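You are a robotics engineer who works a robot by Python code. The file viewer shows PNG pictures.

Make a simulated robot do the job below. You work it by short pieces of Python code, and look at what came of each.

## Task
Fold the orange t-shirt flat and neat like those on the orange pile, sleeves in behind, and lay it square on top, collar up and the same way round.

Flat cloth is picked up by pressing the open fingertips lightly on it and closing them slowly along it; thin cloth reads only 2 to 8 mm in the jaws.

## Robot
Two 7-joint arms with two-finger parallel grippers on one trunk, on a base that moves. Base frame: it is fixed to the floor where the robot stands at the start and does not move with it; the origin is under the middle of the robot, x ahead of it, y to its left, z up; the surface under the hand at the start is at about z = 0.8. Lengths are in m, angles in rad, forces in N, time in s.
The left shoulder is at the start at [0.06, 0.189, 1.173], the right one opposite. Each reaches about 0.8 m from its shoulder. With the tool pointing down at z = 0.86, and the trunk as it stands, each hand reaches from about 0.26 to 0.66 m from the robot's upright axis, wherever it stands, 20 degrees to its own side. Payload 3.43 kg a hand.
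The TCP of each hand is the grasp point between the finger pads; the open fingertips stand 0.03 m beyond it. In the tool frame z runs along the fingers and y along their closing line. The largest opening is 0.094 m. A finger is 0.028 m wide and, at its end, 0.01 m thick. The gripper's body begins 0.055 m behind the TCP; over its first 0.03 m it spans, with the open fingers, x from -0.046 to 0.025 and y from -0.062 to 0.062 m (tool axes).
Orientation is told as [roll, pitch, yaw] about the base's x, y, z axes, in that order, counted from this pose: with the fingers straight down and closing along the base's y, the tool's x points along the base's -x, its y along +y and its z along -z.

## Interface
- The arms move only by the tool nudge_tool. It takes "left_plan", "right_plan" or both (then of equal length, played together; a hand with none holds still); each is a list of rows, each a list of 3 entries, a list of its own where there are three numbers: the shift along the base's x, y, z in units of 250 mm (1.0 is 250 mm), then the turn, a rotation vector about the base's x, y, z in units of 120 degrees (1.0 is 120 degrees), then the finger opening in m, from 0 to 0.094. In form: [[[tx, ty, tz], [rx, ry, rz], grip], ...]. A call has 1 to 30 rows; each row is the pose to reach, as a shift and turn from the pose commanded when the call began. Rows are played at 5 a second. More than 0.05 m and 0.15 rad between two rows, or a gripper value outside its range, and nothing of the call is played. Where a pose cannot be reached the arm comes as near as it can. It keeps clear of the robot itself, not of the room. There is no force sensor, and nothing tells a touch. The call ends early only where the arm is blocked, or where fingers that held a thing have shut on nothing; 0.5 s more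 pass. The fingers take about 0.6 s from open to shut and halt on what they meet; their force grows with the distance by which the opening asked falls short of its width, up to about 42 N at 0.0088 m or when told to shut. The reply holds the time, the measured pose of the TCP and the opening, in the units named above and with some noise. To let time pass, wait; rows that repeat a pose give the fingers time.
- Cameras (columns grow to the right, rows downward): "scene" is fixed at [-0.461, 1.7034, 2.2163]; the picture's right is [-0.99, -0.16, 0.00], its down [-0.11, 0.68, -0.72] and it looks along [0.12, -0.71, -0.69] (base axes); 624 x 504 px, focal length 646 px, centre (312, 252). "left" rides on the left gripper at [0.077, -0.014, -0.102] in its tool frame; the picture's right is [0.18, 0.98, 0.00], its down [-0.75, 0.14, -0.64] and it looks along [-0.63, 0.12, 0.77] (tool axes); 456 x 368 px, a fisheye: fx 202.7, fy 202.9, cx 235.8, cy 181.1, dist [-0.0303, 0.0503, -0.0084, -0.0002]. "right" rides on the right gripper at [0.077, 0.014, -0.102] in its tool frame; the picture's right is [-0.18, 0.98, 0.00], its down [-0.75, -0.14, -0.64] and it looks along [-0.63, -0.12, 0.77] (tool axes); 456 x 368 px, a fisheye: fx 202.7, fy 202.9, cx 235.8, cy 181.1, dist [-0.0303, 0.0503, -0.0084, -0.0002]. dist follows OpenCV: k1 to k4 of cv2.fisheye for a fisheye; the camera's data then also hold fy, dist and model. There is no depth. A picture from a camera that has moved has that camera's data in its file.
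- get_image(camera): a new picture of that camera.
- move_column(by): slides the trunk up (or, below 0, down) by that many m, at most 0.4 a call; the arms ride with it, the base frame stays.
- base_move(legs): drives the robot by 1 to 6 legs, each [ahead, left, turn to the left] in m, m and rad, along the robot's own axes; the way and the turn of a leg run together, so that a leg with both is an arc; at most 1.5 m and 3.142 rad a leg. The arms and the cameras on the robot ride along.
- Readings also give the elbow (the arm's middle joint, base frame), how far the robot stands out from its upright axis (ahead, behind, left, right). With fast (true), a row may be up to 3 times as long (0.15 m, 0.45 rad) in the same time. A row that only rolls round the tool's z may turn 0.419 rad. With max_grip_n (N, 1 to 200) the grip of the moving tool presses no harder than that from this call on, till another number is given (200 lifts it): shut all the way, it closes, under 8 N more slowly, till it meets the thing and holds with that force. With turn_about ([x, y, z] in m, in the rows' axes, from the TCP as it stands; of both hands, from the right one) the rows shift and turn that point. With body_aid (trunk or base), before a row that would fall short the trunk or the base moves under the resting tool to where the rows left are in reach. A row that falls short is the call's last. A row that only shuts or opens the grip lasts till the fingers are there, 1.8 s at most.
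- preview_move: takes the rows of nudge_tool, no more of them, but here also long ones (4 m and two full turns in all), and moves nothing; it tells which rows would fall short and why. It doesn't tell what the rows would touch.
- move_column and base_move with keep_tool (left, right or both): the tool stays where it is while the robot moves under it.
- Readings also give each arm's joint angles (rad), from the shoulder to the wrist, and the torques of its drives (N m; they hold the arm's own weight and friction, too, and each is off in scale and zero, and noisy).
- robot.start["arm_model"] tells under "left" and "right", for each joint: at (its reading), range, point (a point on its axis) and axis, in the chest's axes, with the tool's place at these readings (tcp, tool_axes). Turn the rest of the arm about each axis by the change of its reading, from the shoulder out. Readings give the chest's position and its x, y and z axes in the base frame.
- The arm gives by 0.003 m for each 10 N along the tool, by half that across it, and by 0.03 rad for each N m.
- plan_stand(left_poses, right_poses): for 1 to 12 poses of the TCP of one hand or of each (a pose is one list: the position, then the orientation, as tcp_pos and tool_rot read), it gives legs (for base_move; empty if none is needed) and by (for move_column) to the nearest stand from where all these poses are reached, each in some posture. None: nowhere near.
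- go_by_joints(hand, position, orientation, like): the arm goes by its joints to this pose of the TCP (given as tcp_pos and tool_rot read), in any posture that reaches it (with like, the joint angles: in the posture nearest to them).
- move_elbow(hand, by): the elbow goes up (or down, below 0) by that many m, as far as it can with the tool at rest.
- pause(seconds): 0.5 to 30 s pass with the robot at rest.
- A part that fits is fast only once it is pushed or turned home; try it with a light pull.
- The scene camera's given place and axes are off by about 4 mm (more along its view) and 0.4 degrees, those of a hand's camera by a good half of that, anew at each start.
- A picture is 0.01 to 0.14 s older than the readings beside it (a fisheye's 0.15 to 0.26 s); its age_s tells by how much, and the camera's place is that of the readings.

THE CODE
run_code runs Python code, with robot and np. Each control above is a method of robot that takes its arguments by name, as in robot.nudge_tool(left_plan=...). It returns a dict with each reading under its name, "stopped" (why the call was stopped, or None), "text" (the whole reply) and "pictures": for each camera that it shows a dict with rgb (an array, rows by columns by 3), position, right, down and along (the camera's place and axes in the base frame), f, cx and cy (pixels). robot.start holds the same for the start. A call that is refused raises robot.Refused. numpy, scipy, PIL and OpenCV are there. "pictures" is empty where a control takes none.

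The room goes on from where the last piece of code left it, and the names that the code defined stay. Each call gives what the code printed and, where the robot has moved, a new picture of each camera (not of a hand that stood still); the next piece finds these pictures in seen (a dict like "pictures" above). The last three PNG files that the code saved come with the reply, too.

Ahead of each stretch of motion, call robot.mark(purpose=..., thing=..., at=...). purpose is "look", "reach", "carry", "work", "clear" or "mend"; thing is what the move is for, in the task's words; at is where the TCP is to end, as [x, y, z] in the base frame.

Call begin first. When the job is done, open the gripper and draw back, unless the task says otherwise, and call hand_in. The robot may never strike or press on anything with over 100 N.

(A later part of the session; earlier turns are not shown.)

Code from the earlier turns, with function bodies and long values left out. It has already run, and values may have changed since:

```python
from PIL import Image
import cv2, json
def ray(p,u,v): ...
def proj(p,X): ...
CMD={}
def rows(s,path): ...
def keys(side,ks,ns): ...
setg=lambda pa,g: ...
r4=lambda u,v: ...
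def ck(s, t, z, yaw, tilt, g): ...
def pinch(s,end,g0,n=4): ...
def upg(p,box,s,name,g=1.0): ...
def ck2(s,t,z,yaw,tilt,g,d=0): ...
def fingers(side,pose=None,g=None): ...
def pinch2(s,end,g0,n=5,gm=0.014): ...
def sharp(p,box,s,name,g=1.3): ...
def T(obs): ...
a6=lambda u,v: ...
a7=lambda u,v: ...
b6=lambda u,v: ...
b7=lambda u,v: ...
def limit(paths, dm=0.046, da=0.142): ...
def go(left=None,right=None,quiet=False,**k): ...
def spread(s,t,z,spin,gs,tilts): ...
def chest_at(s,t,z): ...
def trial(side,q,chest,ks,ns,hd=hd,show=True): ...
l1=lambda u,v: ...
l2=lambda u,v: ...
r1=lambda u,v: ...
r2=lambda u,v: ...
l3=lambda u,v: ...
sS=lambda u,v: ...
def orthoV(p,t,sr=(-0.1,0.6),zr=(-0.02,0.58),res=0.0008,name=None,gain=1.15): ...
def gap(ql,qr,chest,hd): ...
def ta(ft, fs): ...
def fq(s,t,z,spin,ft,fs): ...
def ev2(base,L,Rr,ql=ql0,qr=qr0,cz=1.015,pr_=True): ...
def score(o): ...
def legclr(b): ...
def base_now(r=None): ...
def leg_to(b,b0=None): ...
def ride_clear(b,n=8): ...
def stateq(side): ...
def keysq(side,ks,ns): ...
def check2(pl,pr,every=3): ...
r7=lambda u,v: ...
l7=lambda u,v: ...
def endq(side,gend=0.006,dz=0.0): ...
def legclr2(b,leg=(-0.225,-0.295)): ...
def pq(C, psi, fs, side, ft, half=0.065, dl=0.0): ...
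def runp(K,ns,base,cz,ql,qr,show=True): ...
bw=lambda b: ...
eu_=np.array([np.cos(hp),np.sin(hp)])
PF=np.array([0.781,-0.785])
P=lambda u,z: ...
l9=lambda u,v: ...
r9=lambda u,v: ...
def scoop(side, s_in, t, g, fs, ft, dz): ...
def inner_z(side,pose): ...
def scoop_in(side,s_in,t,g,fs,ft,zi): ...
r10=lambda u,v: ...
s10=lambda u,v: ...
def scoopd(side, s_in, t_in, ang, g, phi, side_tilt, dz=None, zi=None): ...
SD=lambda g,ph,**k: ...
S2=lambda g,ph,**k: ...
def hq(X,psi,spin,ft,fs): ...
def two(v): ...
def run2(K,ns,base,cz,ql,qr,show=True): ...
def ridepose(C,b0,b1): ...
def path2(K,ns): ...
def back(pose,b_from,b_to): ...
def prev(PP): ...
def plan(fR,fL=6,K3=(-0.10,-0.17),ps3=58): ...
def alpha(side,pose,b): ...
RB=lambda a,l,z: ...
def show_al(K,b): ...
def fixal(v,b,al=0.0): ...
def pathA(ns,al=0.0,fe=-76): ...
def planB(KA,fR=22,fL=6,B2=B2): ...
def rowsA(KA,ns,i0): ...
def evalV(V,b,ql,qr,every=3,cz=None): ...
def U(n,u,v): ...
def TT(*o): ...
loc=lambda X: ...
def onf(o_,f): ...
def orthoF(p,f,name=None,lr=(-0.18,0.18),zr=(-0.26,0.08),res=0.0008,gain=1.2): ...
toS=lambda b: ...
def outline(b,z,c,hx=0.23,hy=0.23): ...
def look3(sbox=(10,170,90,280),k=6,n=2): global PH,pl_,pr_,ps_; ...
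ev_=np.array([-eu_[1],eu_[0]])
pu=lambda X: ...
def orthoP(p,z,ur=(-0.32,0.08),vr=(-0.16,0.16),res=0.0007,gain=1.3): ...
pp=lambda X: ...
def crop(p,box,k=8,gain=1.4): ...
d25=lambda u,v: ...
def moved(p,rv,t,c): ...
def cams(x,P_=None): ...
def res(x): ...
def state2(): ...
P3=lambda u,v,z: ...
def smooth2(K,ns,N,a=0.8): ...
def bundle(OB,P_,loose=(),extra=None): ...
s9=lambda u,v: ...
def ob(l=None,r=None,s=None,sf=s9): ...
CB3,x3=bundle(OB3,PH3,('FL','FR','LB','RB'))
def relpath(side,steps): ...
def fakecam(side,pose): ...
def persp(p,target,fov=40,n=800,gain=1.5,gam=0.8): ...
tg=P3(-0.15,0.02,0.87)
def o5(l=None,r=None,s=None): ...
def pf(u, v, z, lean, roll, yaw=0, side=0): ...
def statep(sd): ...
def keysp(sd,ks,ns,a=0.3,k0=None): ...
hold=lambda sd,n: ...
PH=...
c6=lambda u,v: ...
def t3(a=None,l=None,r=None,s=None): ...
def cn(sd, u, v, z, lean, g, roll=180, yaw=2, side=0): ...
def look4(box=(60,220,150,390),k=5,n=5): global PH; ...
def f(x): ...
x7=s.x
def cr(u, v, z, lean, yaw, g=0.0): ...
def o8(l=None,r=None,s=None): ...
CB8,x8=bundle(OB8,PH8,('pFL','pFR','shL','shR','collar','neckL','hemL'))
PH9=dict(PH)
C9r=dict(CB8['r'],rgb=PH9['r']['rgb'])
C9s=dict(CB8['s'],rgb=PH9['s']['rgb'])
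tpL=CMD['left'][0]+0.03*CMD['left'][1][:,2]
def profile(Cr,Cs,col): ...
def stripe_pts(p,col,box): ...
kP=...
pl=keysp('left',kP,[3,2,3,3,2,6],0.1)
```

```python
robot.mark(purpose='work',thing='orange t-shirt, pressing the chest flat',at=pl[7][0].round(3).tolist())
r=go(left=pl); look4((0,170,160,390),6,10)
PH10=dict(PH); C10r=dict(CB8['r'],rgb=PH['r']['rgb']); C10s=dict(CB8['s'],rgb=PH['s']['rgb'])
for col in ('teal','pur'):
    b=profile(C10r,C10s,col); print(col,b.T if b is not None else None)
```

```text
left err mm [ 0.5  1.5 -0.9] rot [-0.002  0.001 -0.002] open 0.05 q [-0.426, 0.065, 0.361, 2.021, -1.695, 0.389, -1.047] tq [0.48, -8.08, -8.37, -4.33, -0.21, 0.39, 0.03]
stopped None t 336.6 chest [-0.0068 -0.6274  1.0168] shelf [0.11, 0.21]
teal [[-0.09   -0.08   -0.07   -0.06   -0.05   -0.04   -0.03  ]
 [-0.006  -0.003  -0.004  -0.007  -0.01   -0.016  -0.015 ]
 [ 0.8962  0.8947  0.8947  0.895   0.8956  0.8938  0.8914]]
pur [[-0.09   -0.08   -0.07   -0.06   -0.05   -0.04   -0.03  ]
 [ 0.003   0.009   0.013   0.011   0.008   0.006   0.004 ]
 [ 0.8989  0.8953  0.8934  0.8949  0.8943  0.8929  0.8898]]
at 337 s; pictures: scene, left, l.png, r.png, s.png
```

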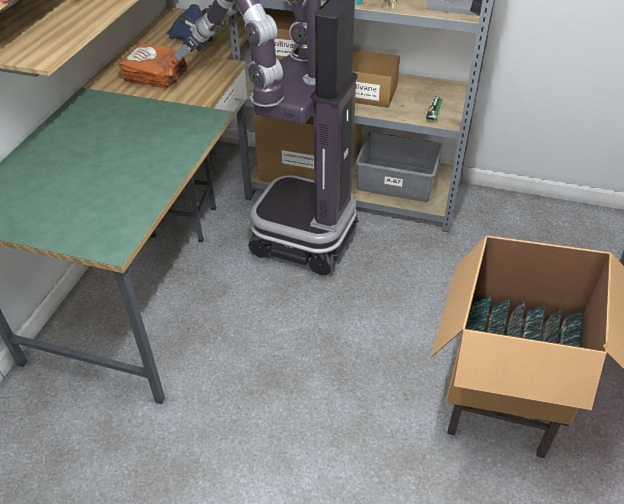

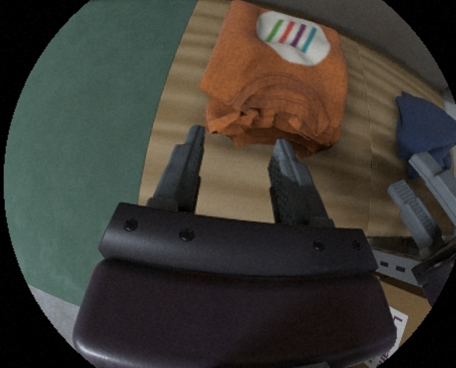

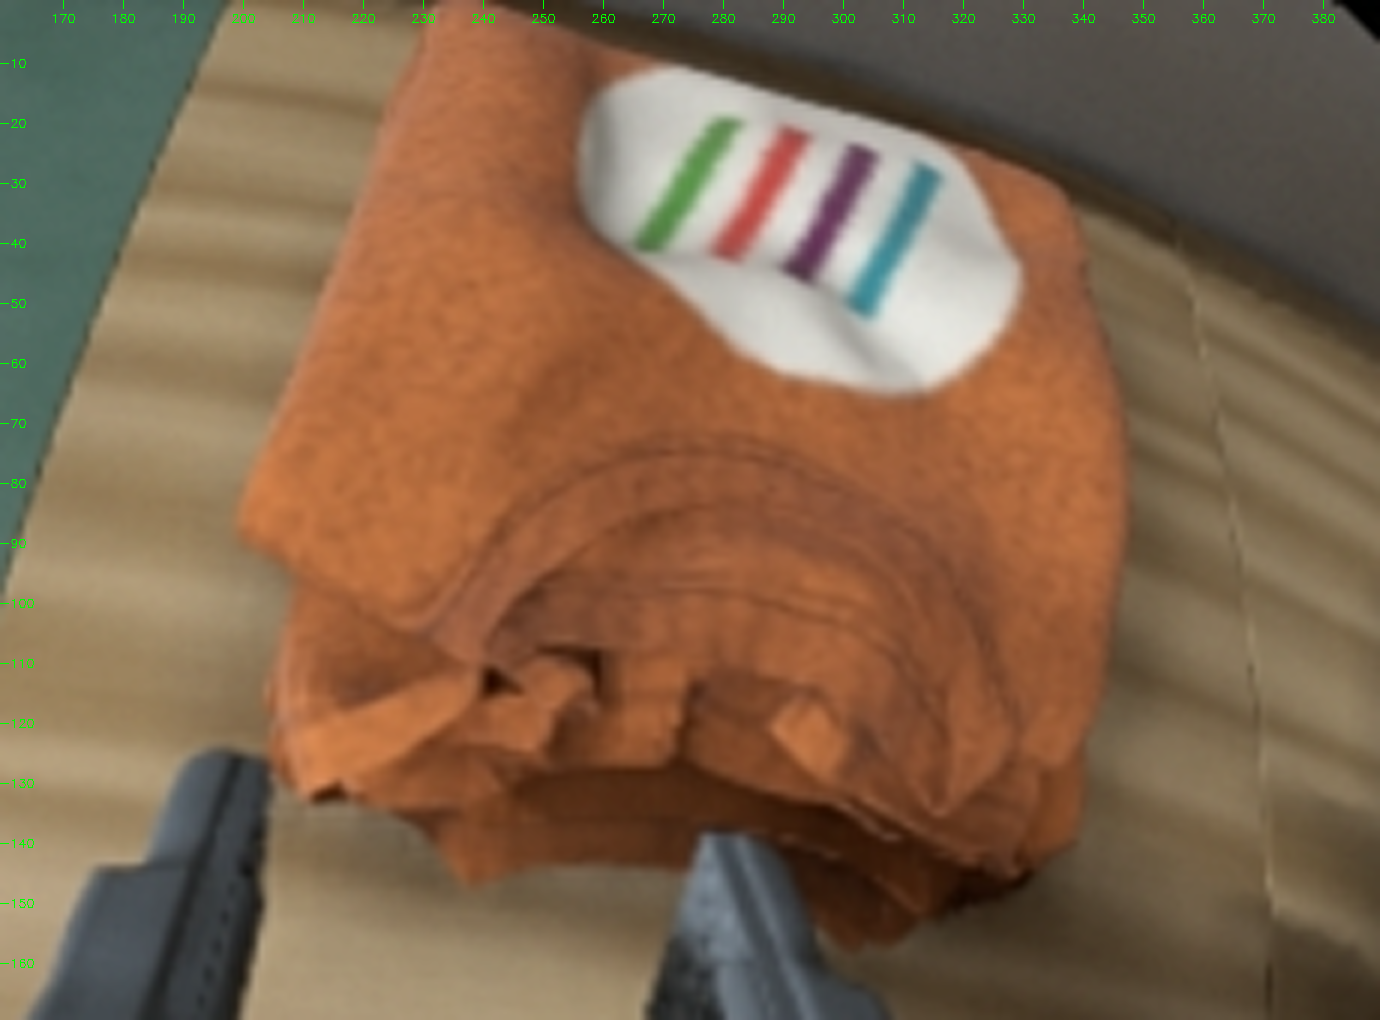

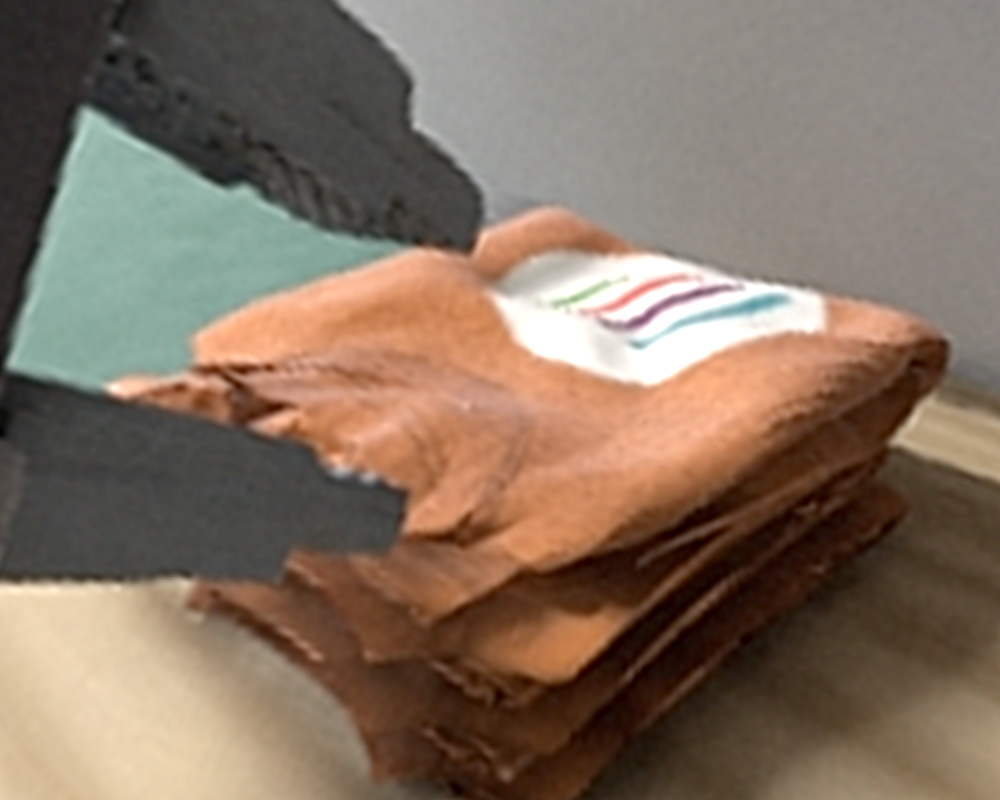

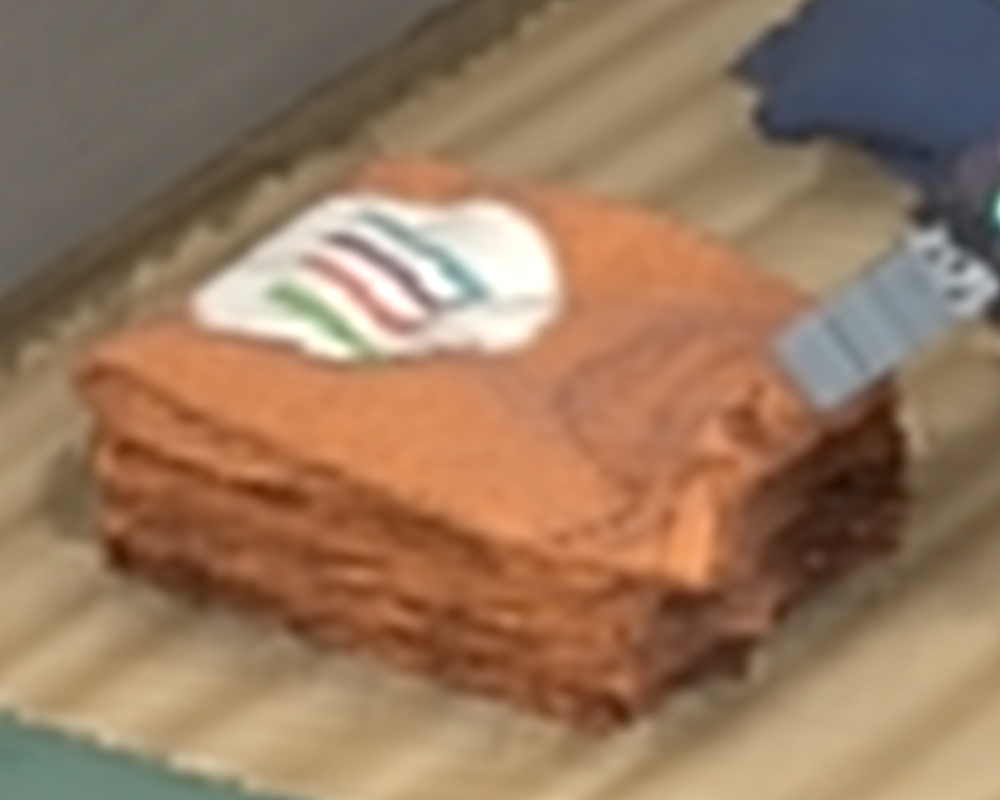

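```python
_,mR8=persp(PH10['r'],tg,52,1000); _,mS8=persp(PH10['s'],P3(-0.12,0.02,0.86),6.5,1000)
OB10=dict(greenN=o8((645,249),(552,305),(372,356)),redN=o8((725,258),(585,313),(412,322)),purN=o8((795,278),(603,322),(445,305)),tealN=o8((860,316),(632,346),(480,292)),
 greenF=o8((730,119),None,(270,290)),redF=o8((797,127),(695,277),(303,260)),purF=o8((865,147),(742,289),(330,238)),tealF=o8((930,166),(792,300),(362,215)),
 shL=o8((242,532),(195,355),(535,535)),hemL=o8((312,798),(108,384),(705,585)),hemR=o8((1020,866),(432,620)),neckR=o8((938,812),(412,532)),
 pFL=o8((455,2),(552,208),(80,372)),pFR=o8((1066,195),(945,350),(385,158)),ridge=o8((470,245),(428,252)),logoN=o8((905,392),(650,384),(560,290)))
CB10,x10=bundle(OB10,PH10,('pFL','pFR','shL','hemL','ridge','logoN'))
print('ridge ray:',[pu(o+d*k).tolist() for o,d in [ray(CB10['r'],*mR8(428,252))] for k in np.arange(0.30,0.44,0.02)/np.linalg.norm(d)])
Image.fromarray(np.hstack([orthoP(CB8['l'],0.886,res=0.0005,gain=1.15),orthoP(CB10['l'],0.884,res=0.0005,gain=1.15)])).save('o.png')
```

```text
cost 11.7 104 [ 0.01  1.49 -0.33] [-0.0017  0.0001 -0.0036] [-0.01 -1.09  0.12] [ 0.0012 -0.0003  0.0035] [ 0.0046  0.0018 -0.    ]
   greenN [-0.0869  0.0574  0.8821]
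   redN [-0.0888  0.0376  0.8869]
   purN [-0.0935  0.0219  0.8899]
   tealN [-0.0973  0.0039  0.8878]
   greenF [-0.0325  0.0401  0.8875]
   redF [-0.0359  0.0238  0.8936]
   purF [-0.0334  0.0035  0.8932]
   tealF [-0.032  -0.0167  0.8938]
   shL [-0.1976  0.1328  0.8763]
   hemL [-0.2492  0.1095  0.8735]
   hemR [-0.2319 -0.0487  0.8709]
   neckR [-0.2227 -0.0246  0.8775]
   pFL [-0.013   0.1226  0.8904]
   pFR [-0.0078 -0.0684  0.8862]
   ridge [-0.117   0.0997  0.8981]
   logoN [-0.1131 -0.0139  0.8835]
ridge ray: [[-0.1811, 0.0154, 0.937], [-0.1691, 0.0302, 0.9307], [-0.1572, 0.0449, 0.9244], [-0.1452, 0.0597, 0.9181], [-0.1333, 0.0744, 0.9118], [-0.1213, 0.0892, 0.9055], [-0.1094, 0.1039, 0.8992], [-0.0974, 0.1187, 0.8929]]
at 337 s; pictures: o.png
```

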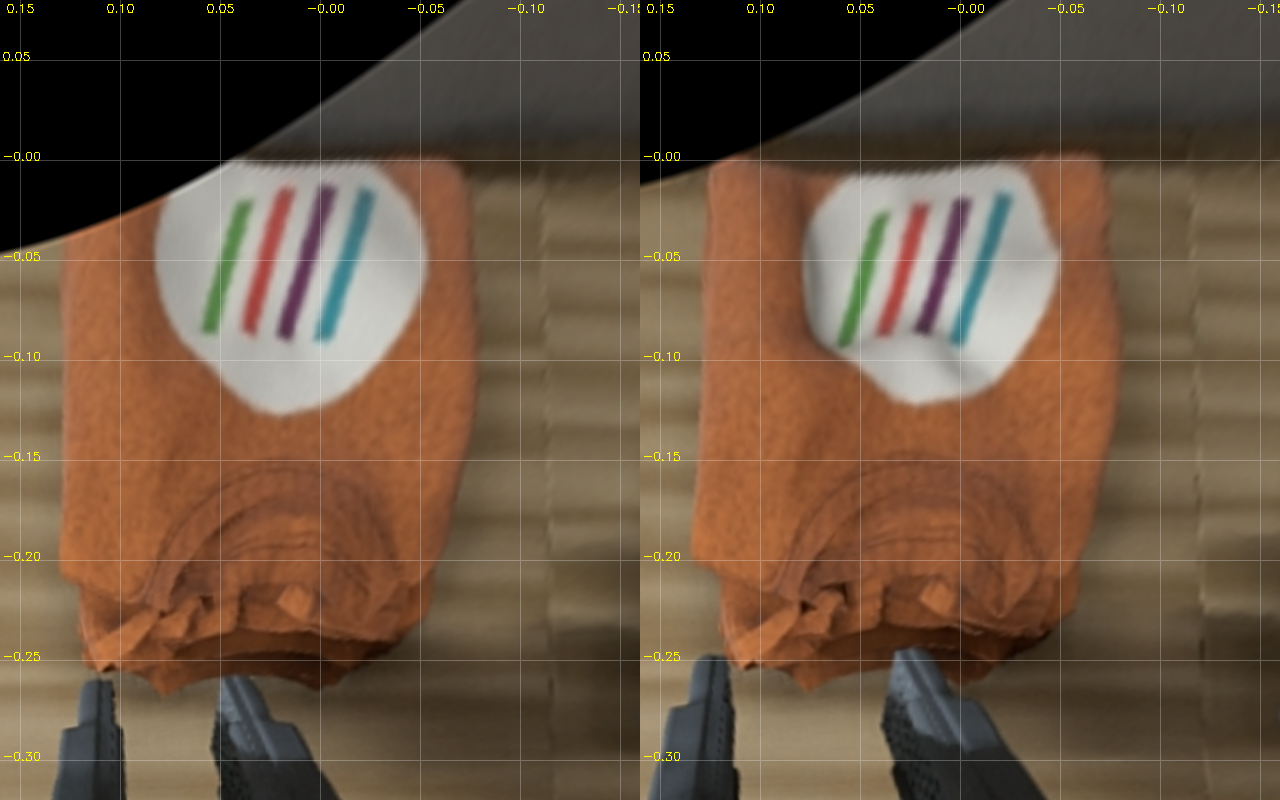

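```python
pl=keysp('left',[cn('left',-0.19,0.098,0.93,44,0.025),cn('left',-0.108,0.101,0.915,42,0.014),cn('left',-0.104,0.101,0.893,42,0.014),cn('left',-0.112,0.102,0.880,42,0.014),cn('left',-0.145,0.104,0.877,41,0.014)],[3,3,2,2,3],0.1)
pr=keysp('right',[cr(-0.19,-0.065,0.925,54,20,0.014),cr(-0.115,-0.05,0.908,54,18),cr(-0.112,-0.049,0.890,54,18),cr(-0.120,-0.05,0.878,54,18),cr(-0.15,-0.05,0.875,53,19)],[3,3,2,2,3],0.1)
check2(pl,pr,3)
```

```text
left max err 0.0002 min shelf 0.052 at 5/13 qend [-0.21  0.77 -0.05  1.6  -1.03  0.25 -1.88]
right max err 0.0002 min shelf 0.179 at 5/13 qend [-0.17  0.64  0.29  1.54 -0.69 -0.31 -1.06]
gap min 0.043 at 7
   0 [-0.36  0.2   0.28  1.93 -1.61  0.34 -1.18] [-0.08  0.25  0.29  1.98 -0.83 -0.42 -1.02] 0.072
   3 [-0.23  0.65 -0.07  1.68 -1.    0.28 -1.9 ] [-0.15  0.56  0.2   1.66 -0.86 -0.29 -0.9 ] 0.052
   6 [-0.19  0.88 -0.15  1.43 -0.66  0.34 -2.28] [-0.17  0.76  0.12  1.47 -0.93 -0.23 -0.79] 0.044
   9 [-0.19  0.88 -0.11  1.48 -0.83  0.28 -2.09] [-0.17  0.74  0.22  1.45 -0.76 -0.27 -0.97] 0.045
   12 [-0.21  0.77 -0.05  1.6  -1.03  0.25 -1.88] [-0.17  0.64  0.29  1.54 -0.69 -0.31 -1.06] 0.048
   12 [-0.21  0.77 -0.05  1.6  -1.03  0.25 -1.88] [-0.17  0.64  0.29  1.54 -0.69 -0.31 -1.06] 0.048
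rows 13
every row is in reach
at 337 s; pictures: scene
```

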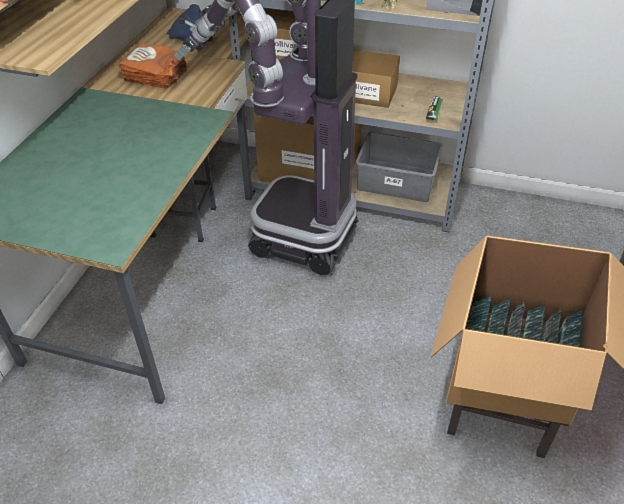

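```python
pr=keysp('right',[cr(-0.19,-0.065,0.925,52,22,0.014),cr(-0.115,-0.05,0.908,50,21),cr(-0.112,-0.049,0.890,50,21),cr(-0.120,-0.05,0.878,50,21),cr(-0.15,-0.05,0.875,50,21)],[3,3,2,2,3],0.1)
p_=limit({'left':pl,'right':pr}); t=robot.preview_move(left_plan=rows('left',p_['left']),right_plan=rows('right',p_['right']))['text']; print(t)
if 'every row' in t:
    robot.mark(purpose='work',thing='orange t-shirt, smoothing the chest',at=((pl[-1][0]+pr[-1][0])/2).round(3).tolist())
    r=go(left=pl,right=pr); look4((20,230,160,430),5,4)
```

```text
every row is in reach
left err mm [0.6 1.7 0.5] rot [0.    0.004 0.002] open 0.013 q [-0.204, 0.749, -0.03, 1.602, -1.019, 0.25, -1.887] tq [-0.25, -14.35, -8.76, -3.78, -0.03, 0.04, -0.03]
right err mm [-0.2  0.9 -0.1] rot [-0.     0.001  0.001] open 0.0 q [-0.162, 0.665, 0.223, 1.553, -0.969, -0.269, -0.808] tq [-0.16, -15.89, -10.27, -4.1, 0.16, -0.52, 0.08]
stopped None t 339.8 chest [-0.0055 -0.6276  1.017 ] shelf [0.082, 0.196]
at 344 s; pictures: scene, right, left, l.png, r.png, s.png
```

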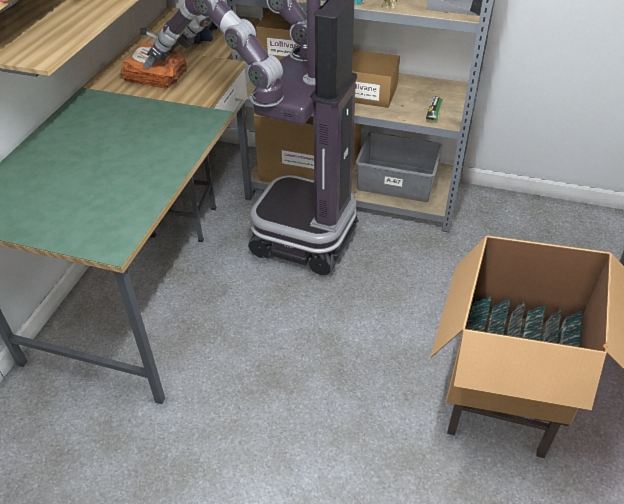

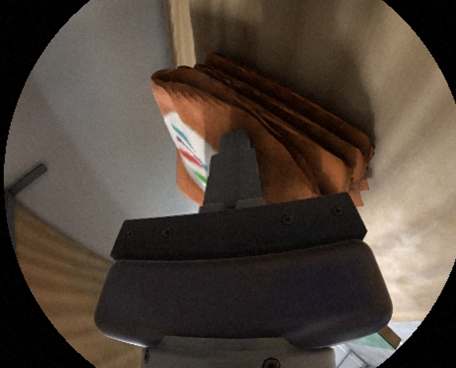

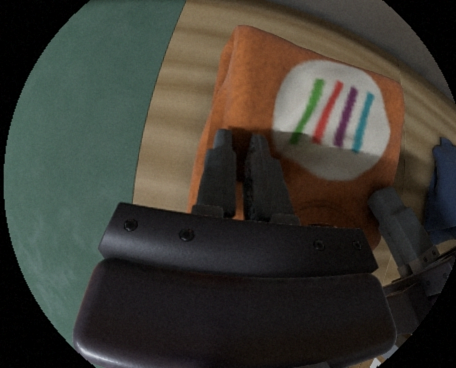

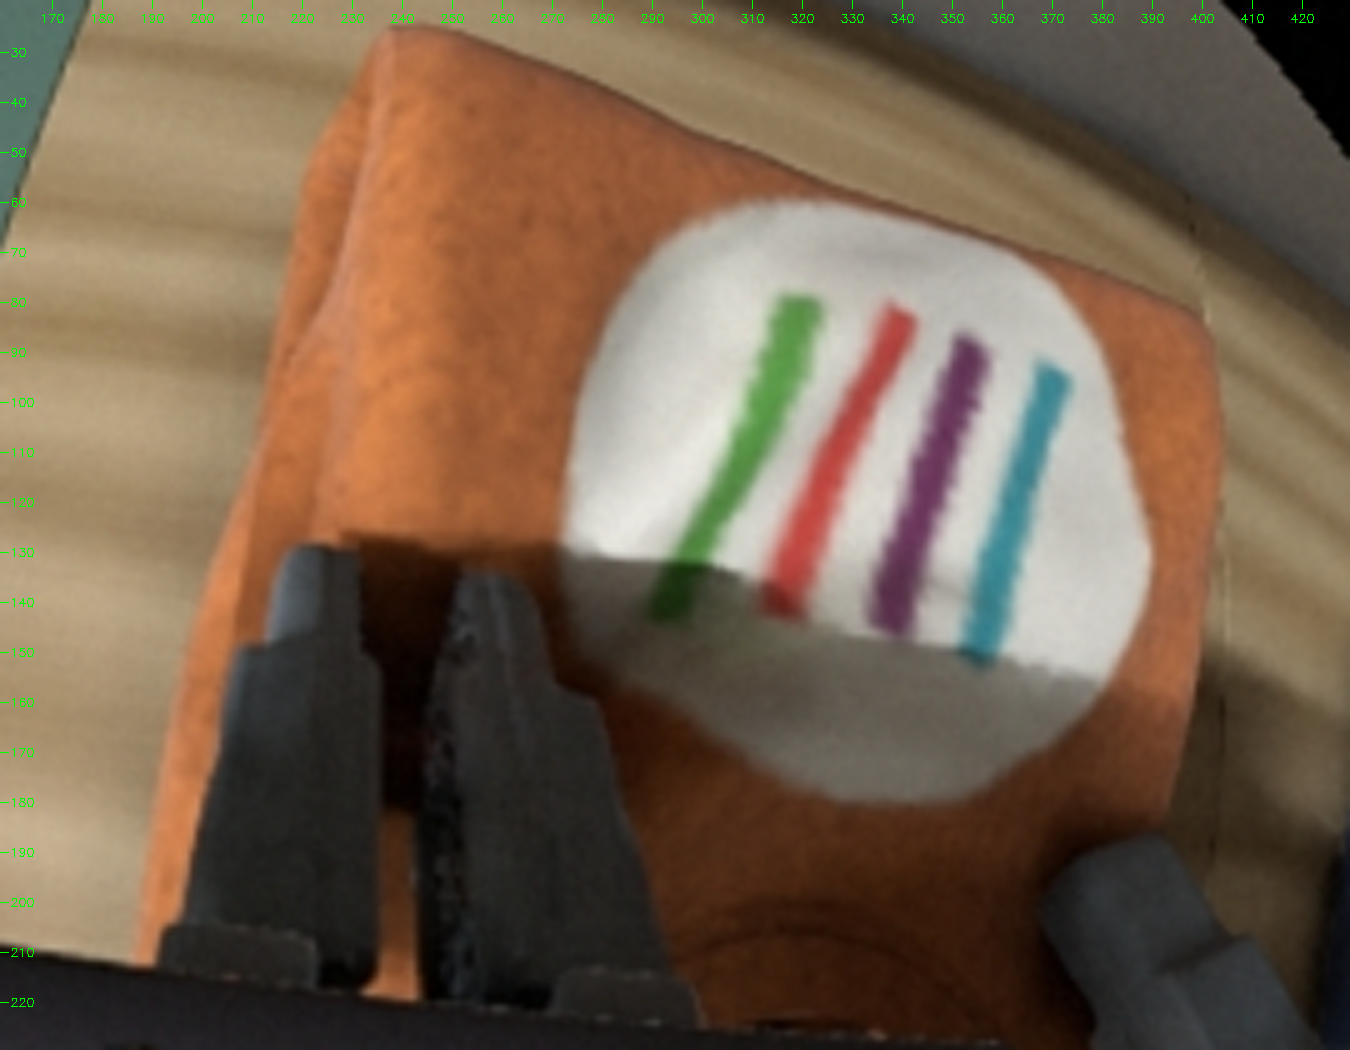

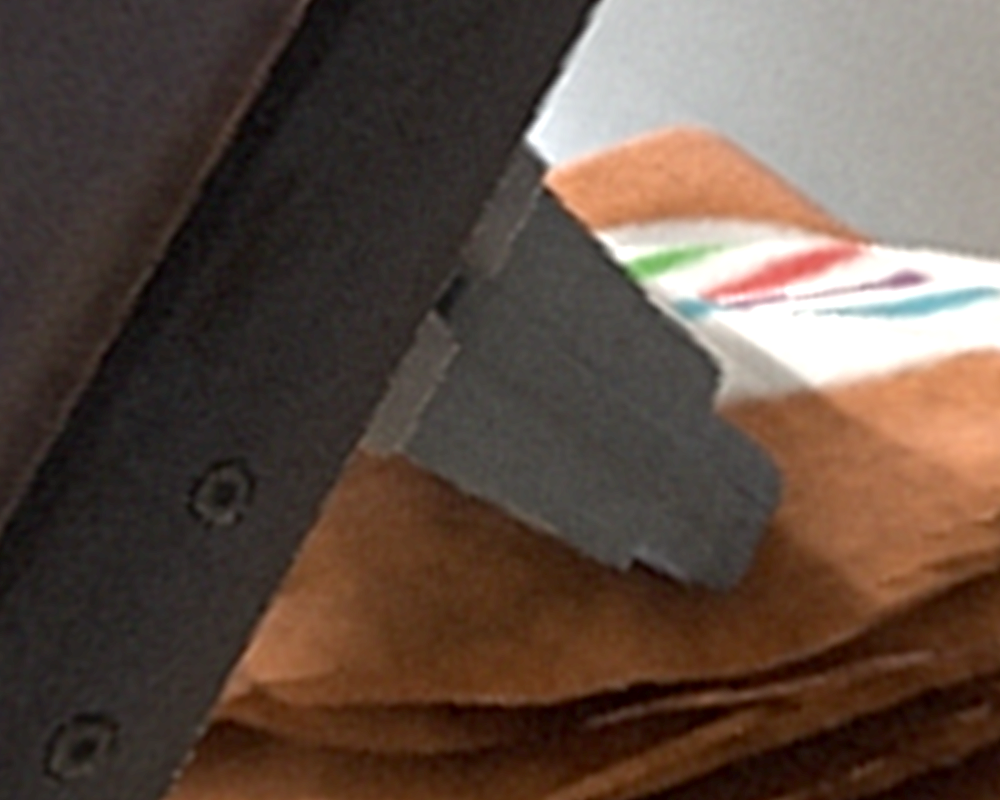

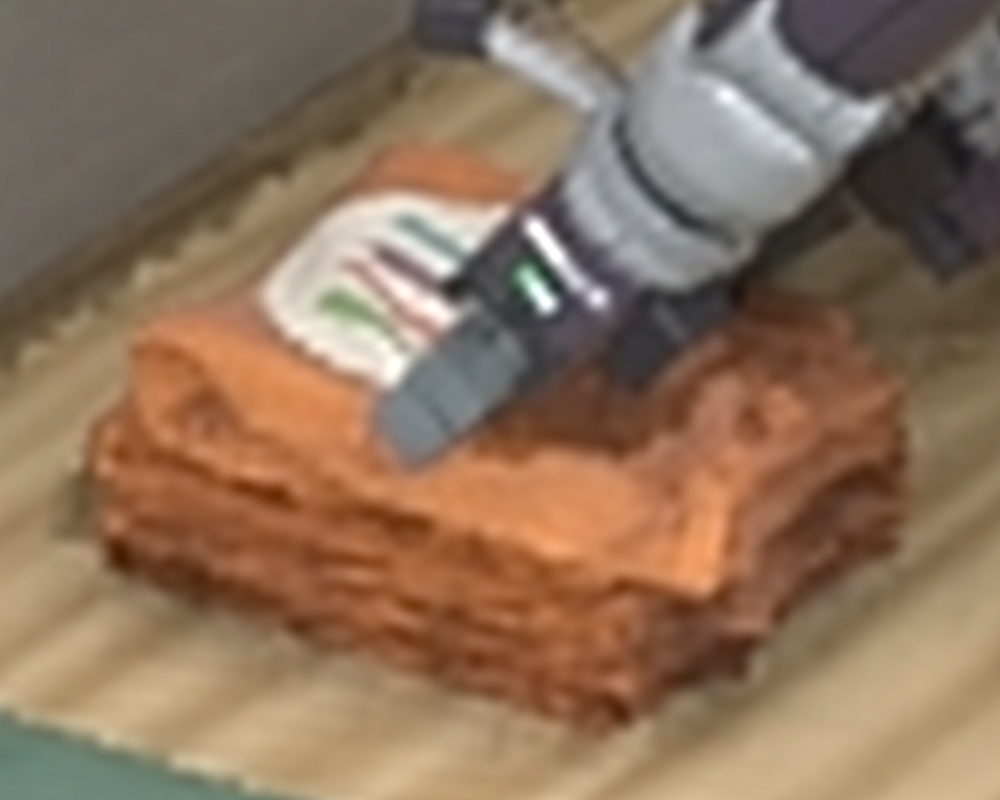

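```python
pl=keysp('left',[cn('left',-0.145,0.104,0.905,41,0.014),cn('left',-0.18,0.10,0.935,43,0.02),cn('left',-0.30,0.085,0.945,47,0.05)],[2,2,4],0.2)
pr=keysp('right',[cr(-0.15,-0.05,0.903,50,21),cr(-0.185,-0.06,0.93,52,22,0.008),cr(-0.29,-0.095,0.945,55,22,0.034)],[2,2,4],0.2)
p_=limit({'left':pl,'right':pr}); t=robot.preview_move(left_plan=rows('left',p_['left']),right_plan=rows('right',p_['right']))['text']; print(t)
if 'every row' in t:
    robot.mark(purpose='clear',thing='orange t-shirt',at=((pl[-1][0]+pr[-1][0])/2).round(3).tolist())
    r=go(left=pl,right=pr); look4((0,170,160,390),6,10); PH11=dict(PH)
```

```text
every row is in reach
left err mm [-0.6  1.9  0.7] rot [-0.002 -0.002 -0.003] open 0.0505 q [-0.426, 0.063, 0.356, 2.026, -1.691, 0.389, -1.052] tq [0.48, -8.29, -8.1, -4.7, -0.28, 0.39, 0.04]
right err mm [-0.5  1.5  0.9] rot [ 0.002 -0.002 -0.001] open 0.0343 q [-0.04, 0.105, 0.361, 2.068, -0.871, -0.463, -1.009] tq [-0.75, -9.19, -9.0, -4.77, 0.25, -0.7, 0.1]
stopped None t 349.7 chest [-0.0073 -0.6274  1.017 ] shelf [0.11, 0.21]
at 350 s; pictures: scene, right, left, l.png, r.png, s.png
```

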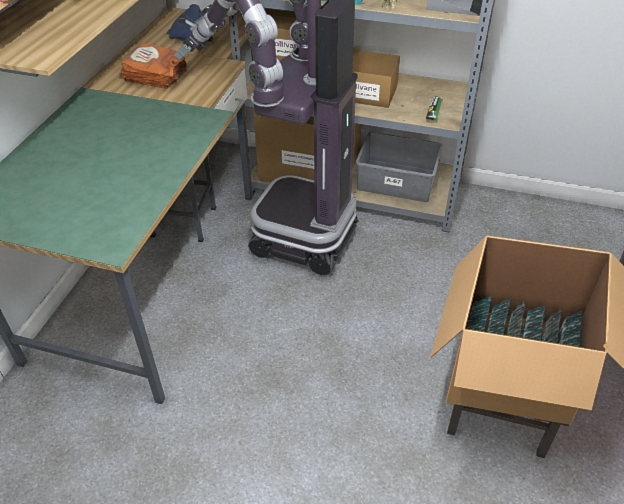

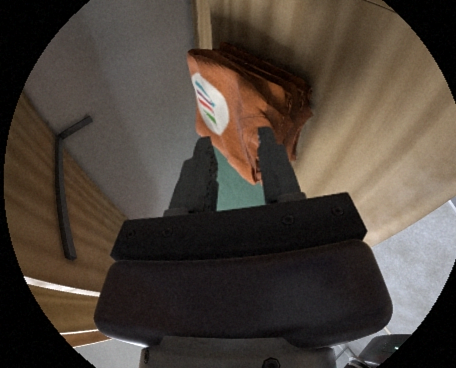

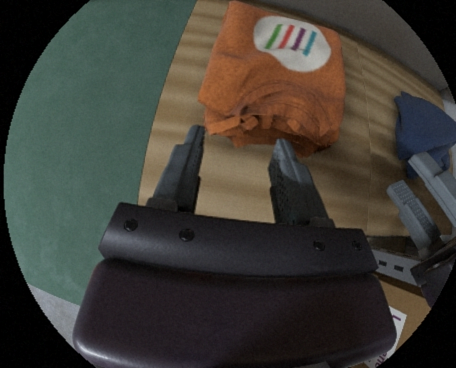

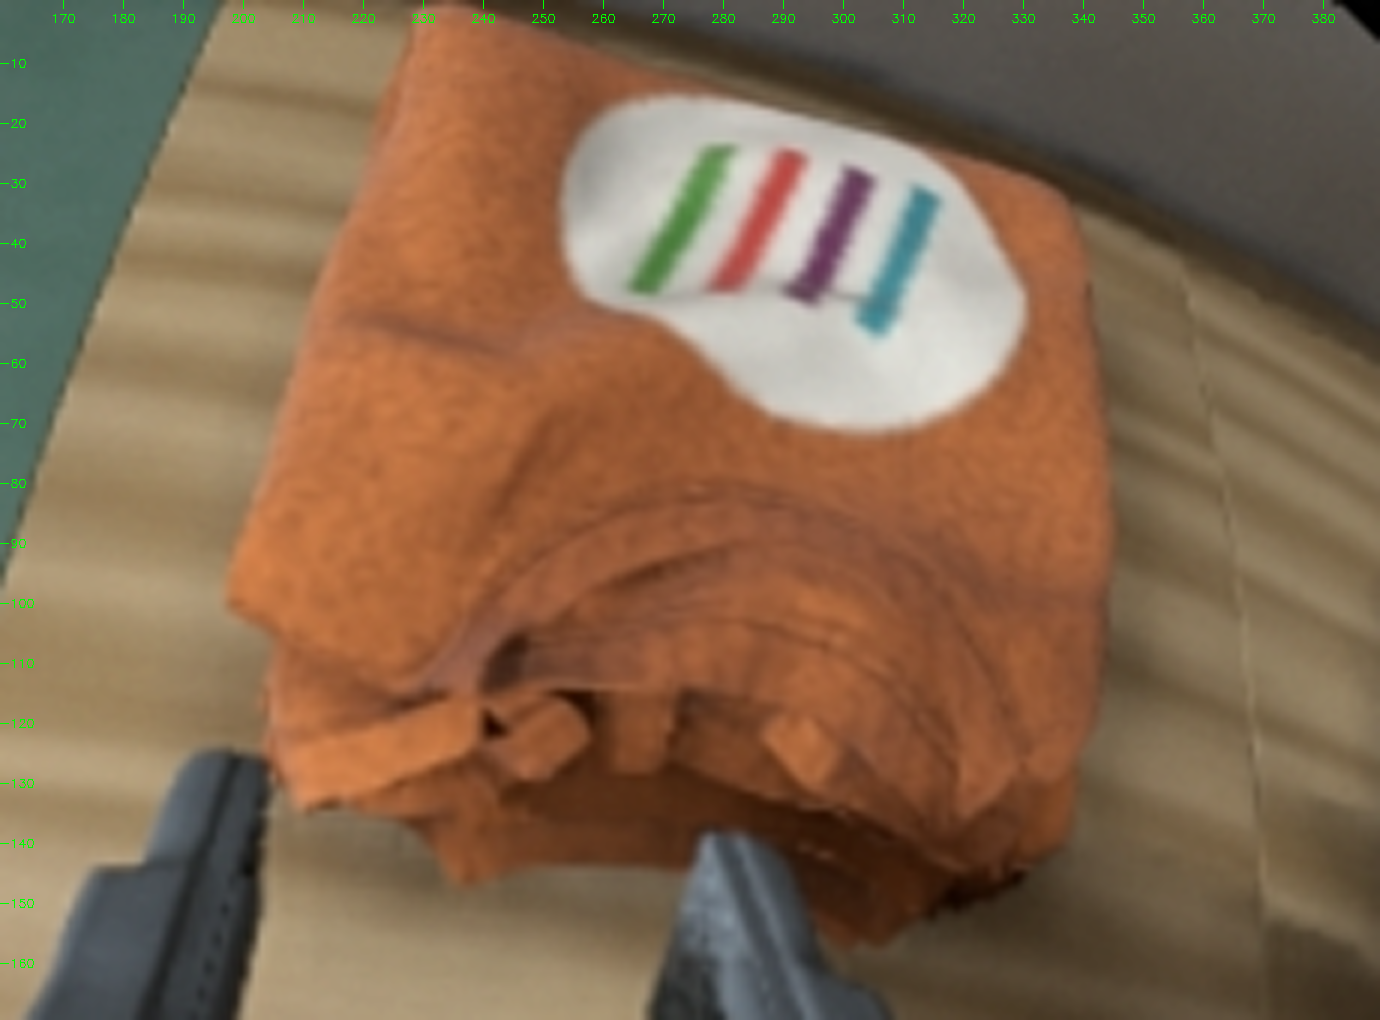

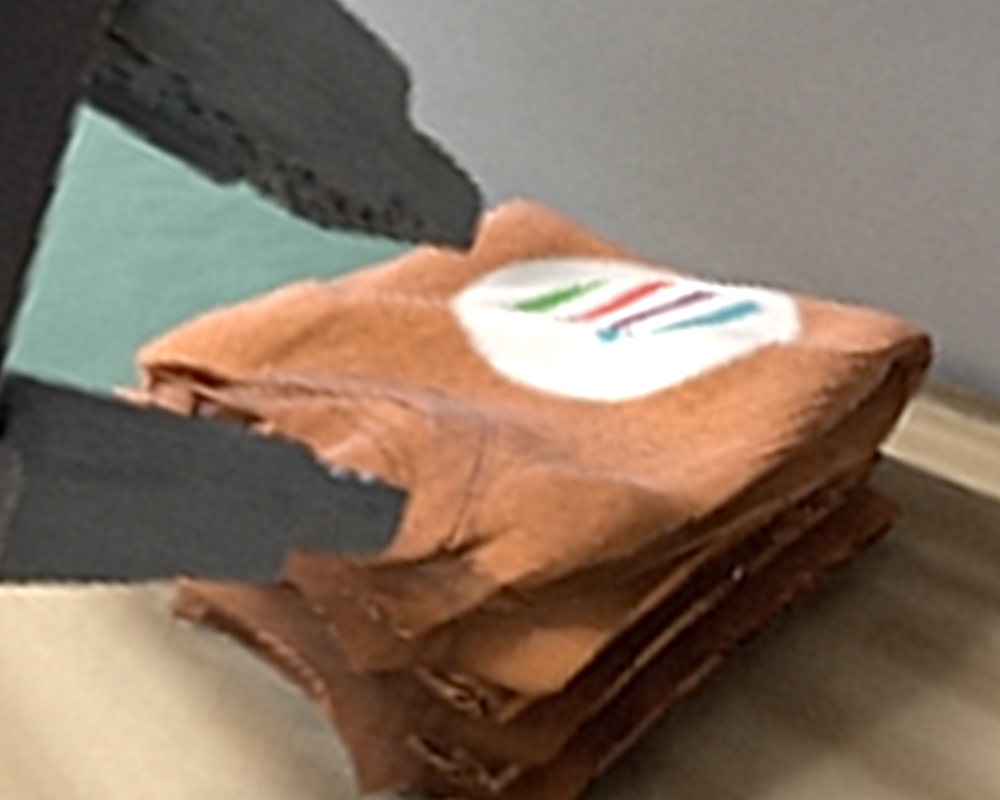

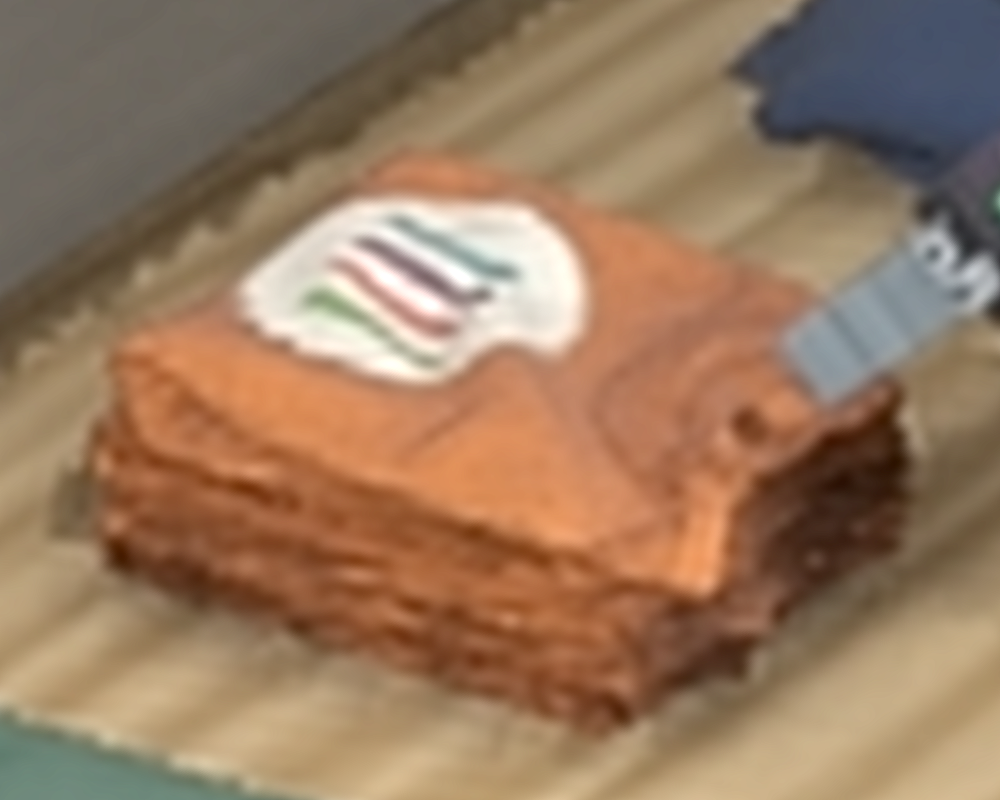

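```python
_,mR8=persp(PH11['r'],tg,52,1000); _,mS8=persp(PH11['s'],P3(-0.12,0.02,0.86),6.5,1000)
OB11=dict(greenN=o8((643,293),(512,308),(440,366)),redN=o8((722,290),(570,320),(462,325)),purN=o8((800,300),(608,333),(490,296)),tealN=o8((870,333),(600,338),(515,274)),
 greenF=o8((722,146),(590,284),(308,297)),redF=o8((795,150),(665,284),(332,266)),purF=o8((862,170),(712,294),(358,242)),tealF=o8((928,190),(758,307),(390,220)),
 shL=o8((230,603),(138,358),(595,556)),hemL=o8((302,806),(115,390),(712,595)),hemR=o8((1018,870),(410,638)),neckR=o8((965,815),(400,560)),
 pFL=o8((430,8),(515,200),(112,352)),pFR=o8((1066,195),(930,345),(400,152)),ridge=o8((640,318),(452,303),(500,348)),pileNeckR=dict(r=mR8(352,672),s=(184.5,62)))
CB11,x11=bundle(OB11,PH11,('pFL','pFR','shL','hemL','ridge'))
Image.fromarray(np.hstack([orthoP(CB3['s'],0.858,res=0.0005),orthoP(CB11['l'],0.884,res=0.0005,gain=1.15)])).save('o.png')
```

```text
cost 41.0 106 [-0.01  1.55 -0.4 ] [-0.004   0.0002 -0.0037] [-0.13 -1.13  0.  ] [ 0.0034 -0.0007  0.0042] [ 0.0049  0.0025 -0.0011]
   greenN [-0.1099  0.0563  0.8859]
   redN [-0.1022  0.035   0.8873]
   purN [-0.1009  0.0157  0.8895]
   tealN [-0.1119  0.0039  0.896 ]
   greenF [-0.0593  0.0474  0.8936]
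   redF [-0.0493  0.0245  0.8942]
   purF [-0.0469  0.0048  0.8944]
   tealF [-0.0463 -0.0149  0.895 ]
   shL [-0.2182  0.1323  0.8777]
   hemL [-0.2503  0.1109  0.8692]
   hemR [-0.2364 -0.049   0.8701]
   neckR [-0.2271 -0.0309  0.8774]
   pFL [-0.0298  0.1268  0.8992]
   pFR [-0.0145 -0.0671  0.89  ]
   ridge [-0.1344  0.0589  0.8983]
   pileNeckR [-0.2434 -0.0309  0.8509]
at 350 s; pictures: o.png
```

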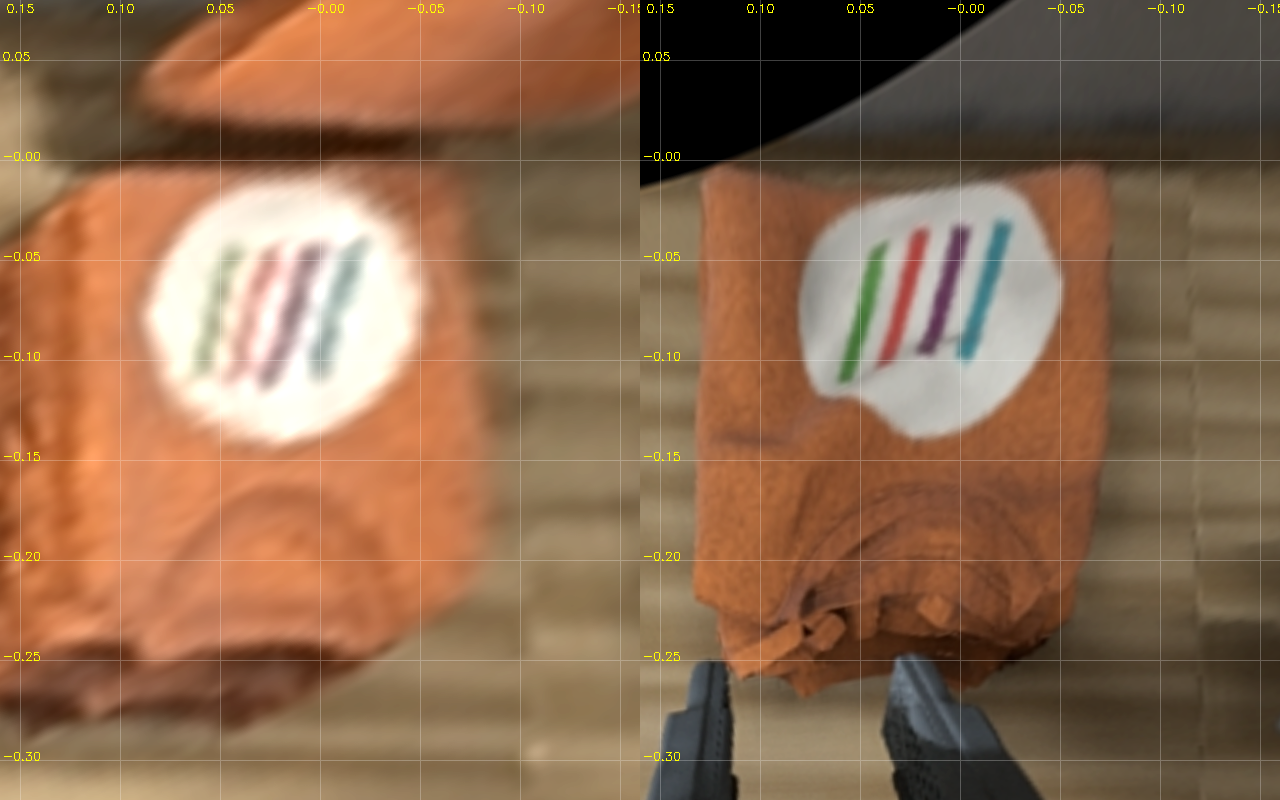

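```python
kP=[cn('left',-0.16,0.075,0.94,49,0.062),cn('left',-0.05,0.066,0.925,51,0.074),cn('left',-0.038,0.066,0.897,51,0.074),cn('left',-0.032,0.066,0.869,51,0.074),cn('left',-0.033,0.066,0.896,51,0.074),cn('left',-0.07,0.068,0.932,50,0.074),cn('left',-0.30,0.085,0.945,47,0.074)]
pl=keysp('left',kP,[4,3,2,3,3,2,6],0.1)
check2(pl,hold('right',len(pl)),6)
t=robot.preview_move(left_plan=rows('left',limit({'left':pl})['left']))['text']
if 'every row' in t:
    robot.mark(purpose='work',thing='orange t-shirt, pressing the fold flat',at=pl[11][0].round(3).tolist())
    r=go(left=pl); look4((0,170,160,390),6,10); PH12=dict(PH)
```

```text
left max err 0.0002 min shelf 0.054 at 16/23 qend [-0.43  0.14  0.24  2.08 -1.72  0.4  -1.01]
right max err 0.0000 min shelf 0.212 at 0/23 qend [-0.04  0.11  0.36  2.06 -0.88 -0.46 -1.01]
gap min 0.072 at 21
   0 [-0.39  0.17  0.31  1.93 -1.66  0.37 -1.12] [-0.04  0.11  0.36  2.06 -0.88 -0.46 -1.01] 0.073
   6 [-0.24  1.   -0.15  1.18 -0.86  0.37 -2.08] [-0.04  0.11  0.36  2.06 -0.88 -0.46 -1.01] 0.119
   12 [-0.23  1.16 -0.14  1.05 -0.91  0.34 -2.04] [-0.04  0.11  0.36  2.06 -0.88 -0.46 -1.01] 0.118
   18 [-0.28  0.68 -0.03  1.57 -1.23  0.32 -1.65] [-0.04  0.11  0.36  2.06 -0.88 -0.46 -1.01] 0.099
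   22 [-0.43  0.14  0.24  2.08 -1.72  0.4  -1.01] [-0.04  0.11  0.36  2.06 -0.88 -0.46 -1.01] 0.079
rows 23
every row is in reach
left err mm [-0.3  1.7  0.6] rot [ 0.001 -0.002  0.003] open 0.0735 q [-0.429, 0.045, 0.393, 1.998, -1.66, 0.398, -1.077] tq [0.5, -8.09, -8.12, -4.2, -0.32, 0.38, 0.07]
stopped None t 354.7 chest [-0.0074 -0.6272  1.017 ] shelf [0.109, 0.21]
at 355 s; pictures: scene, left, l.png, r.png, s.png
```

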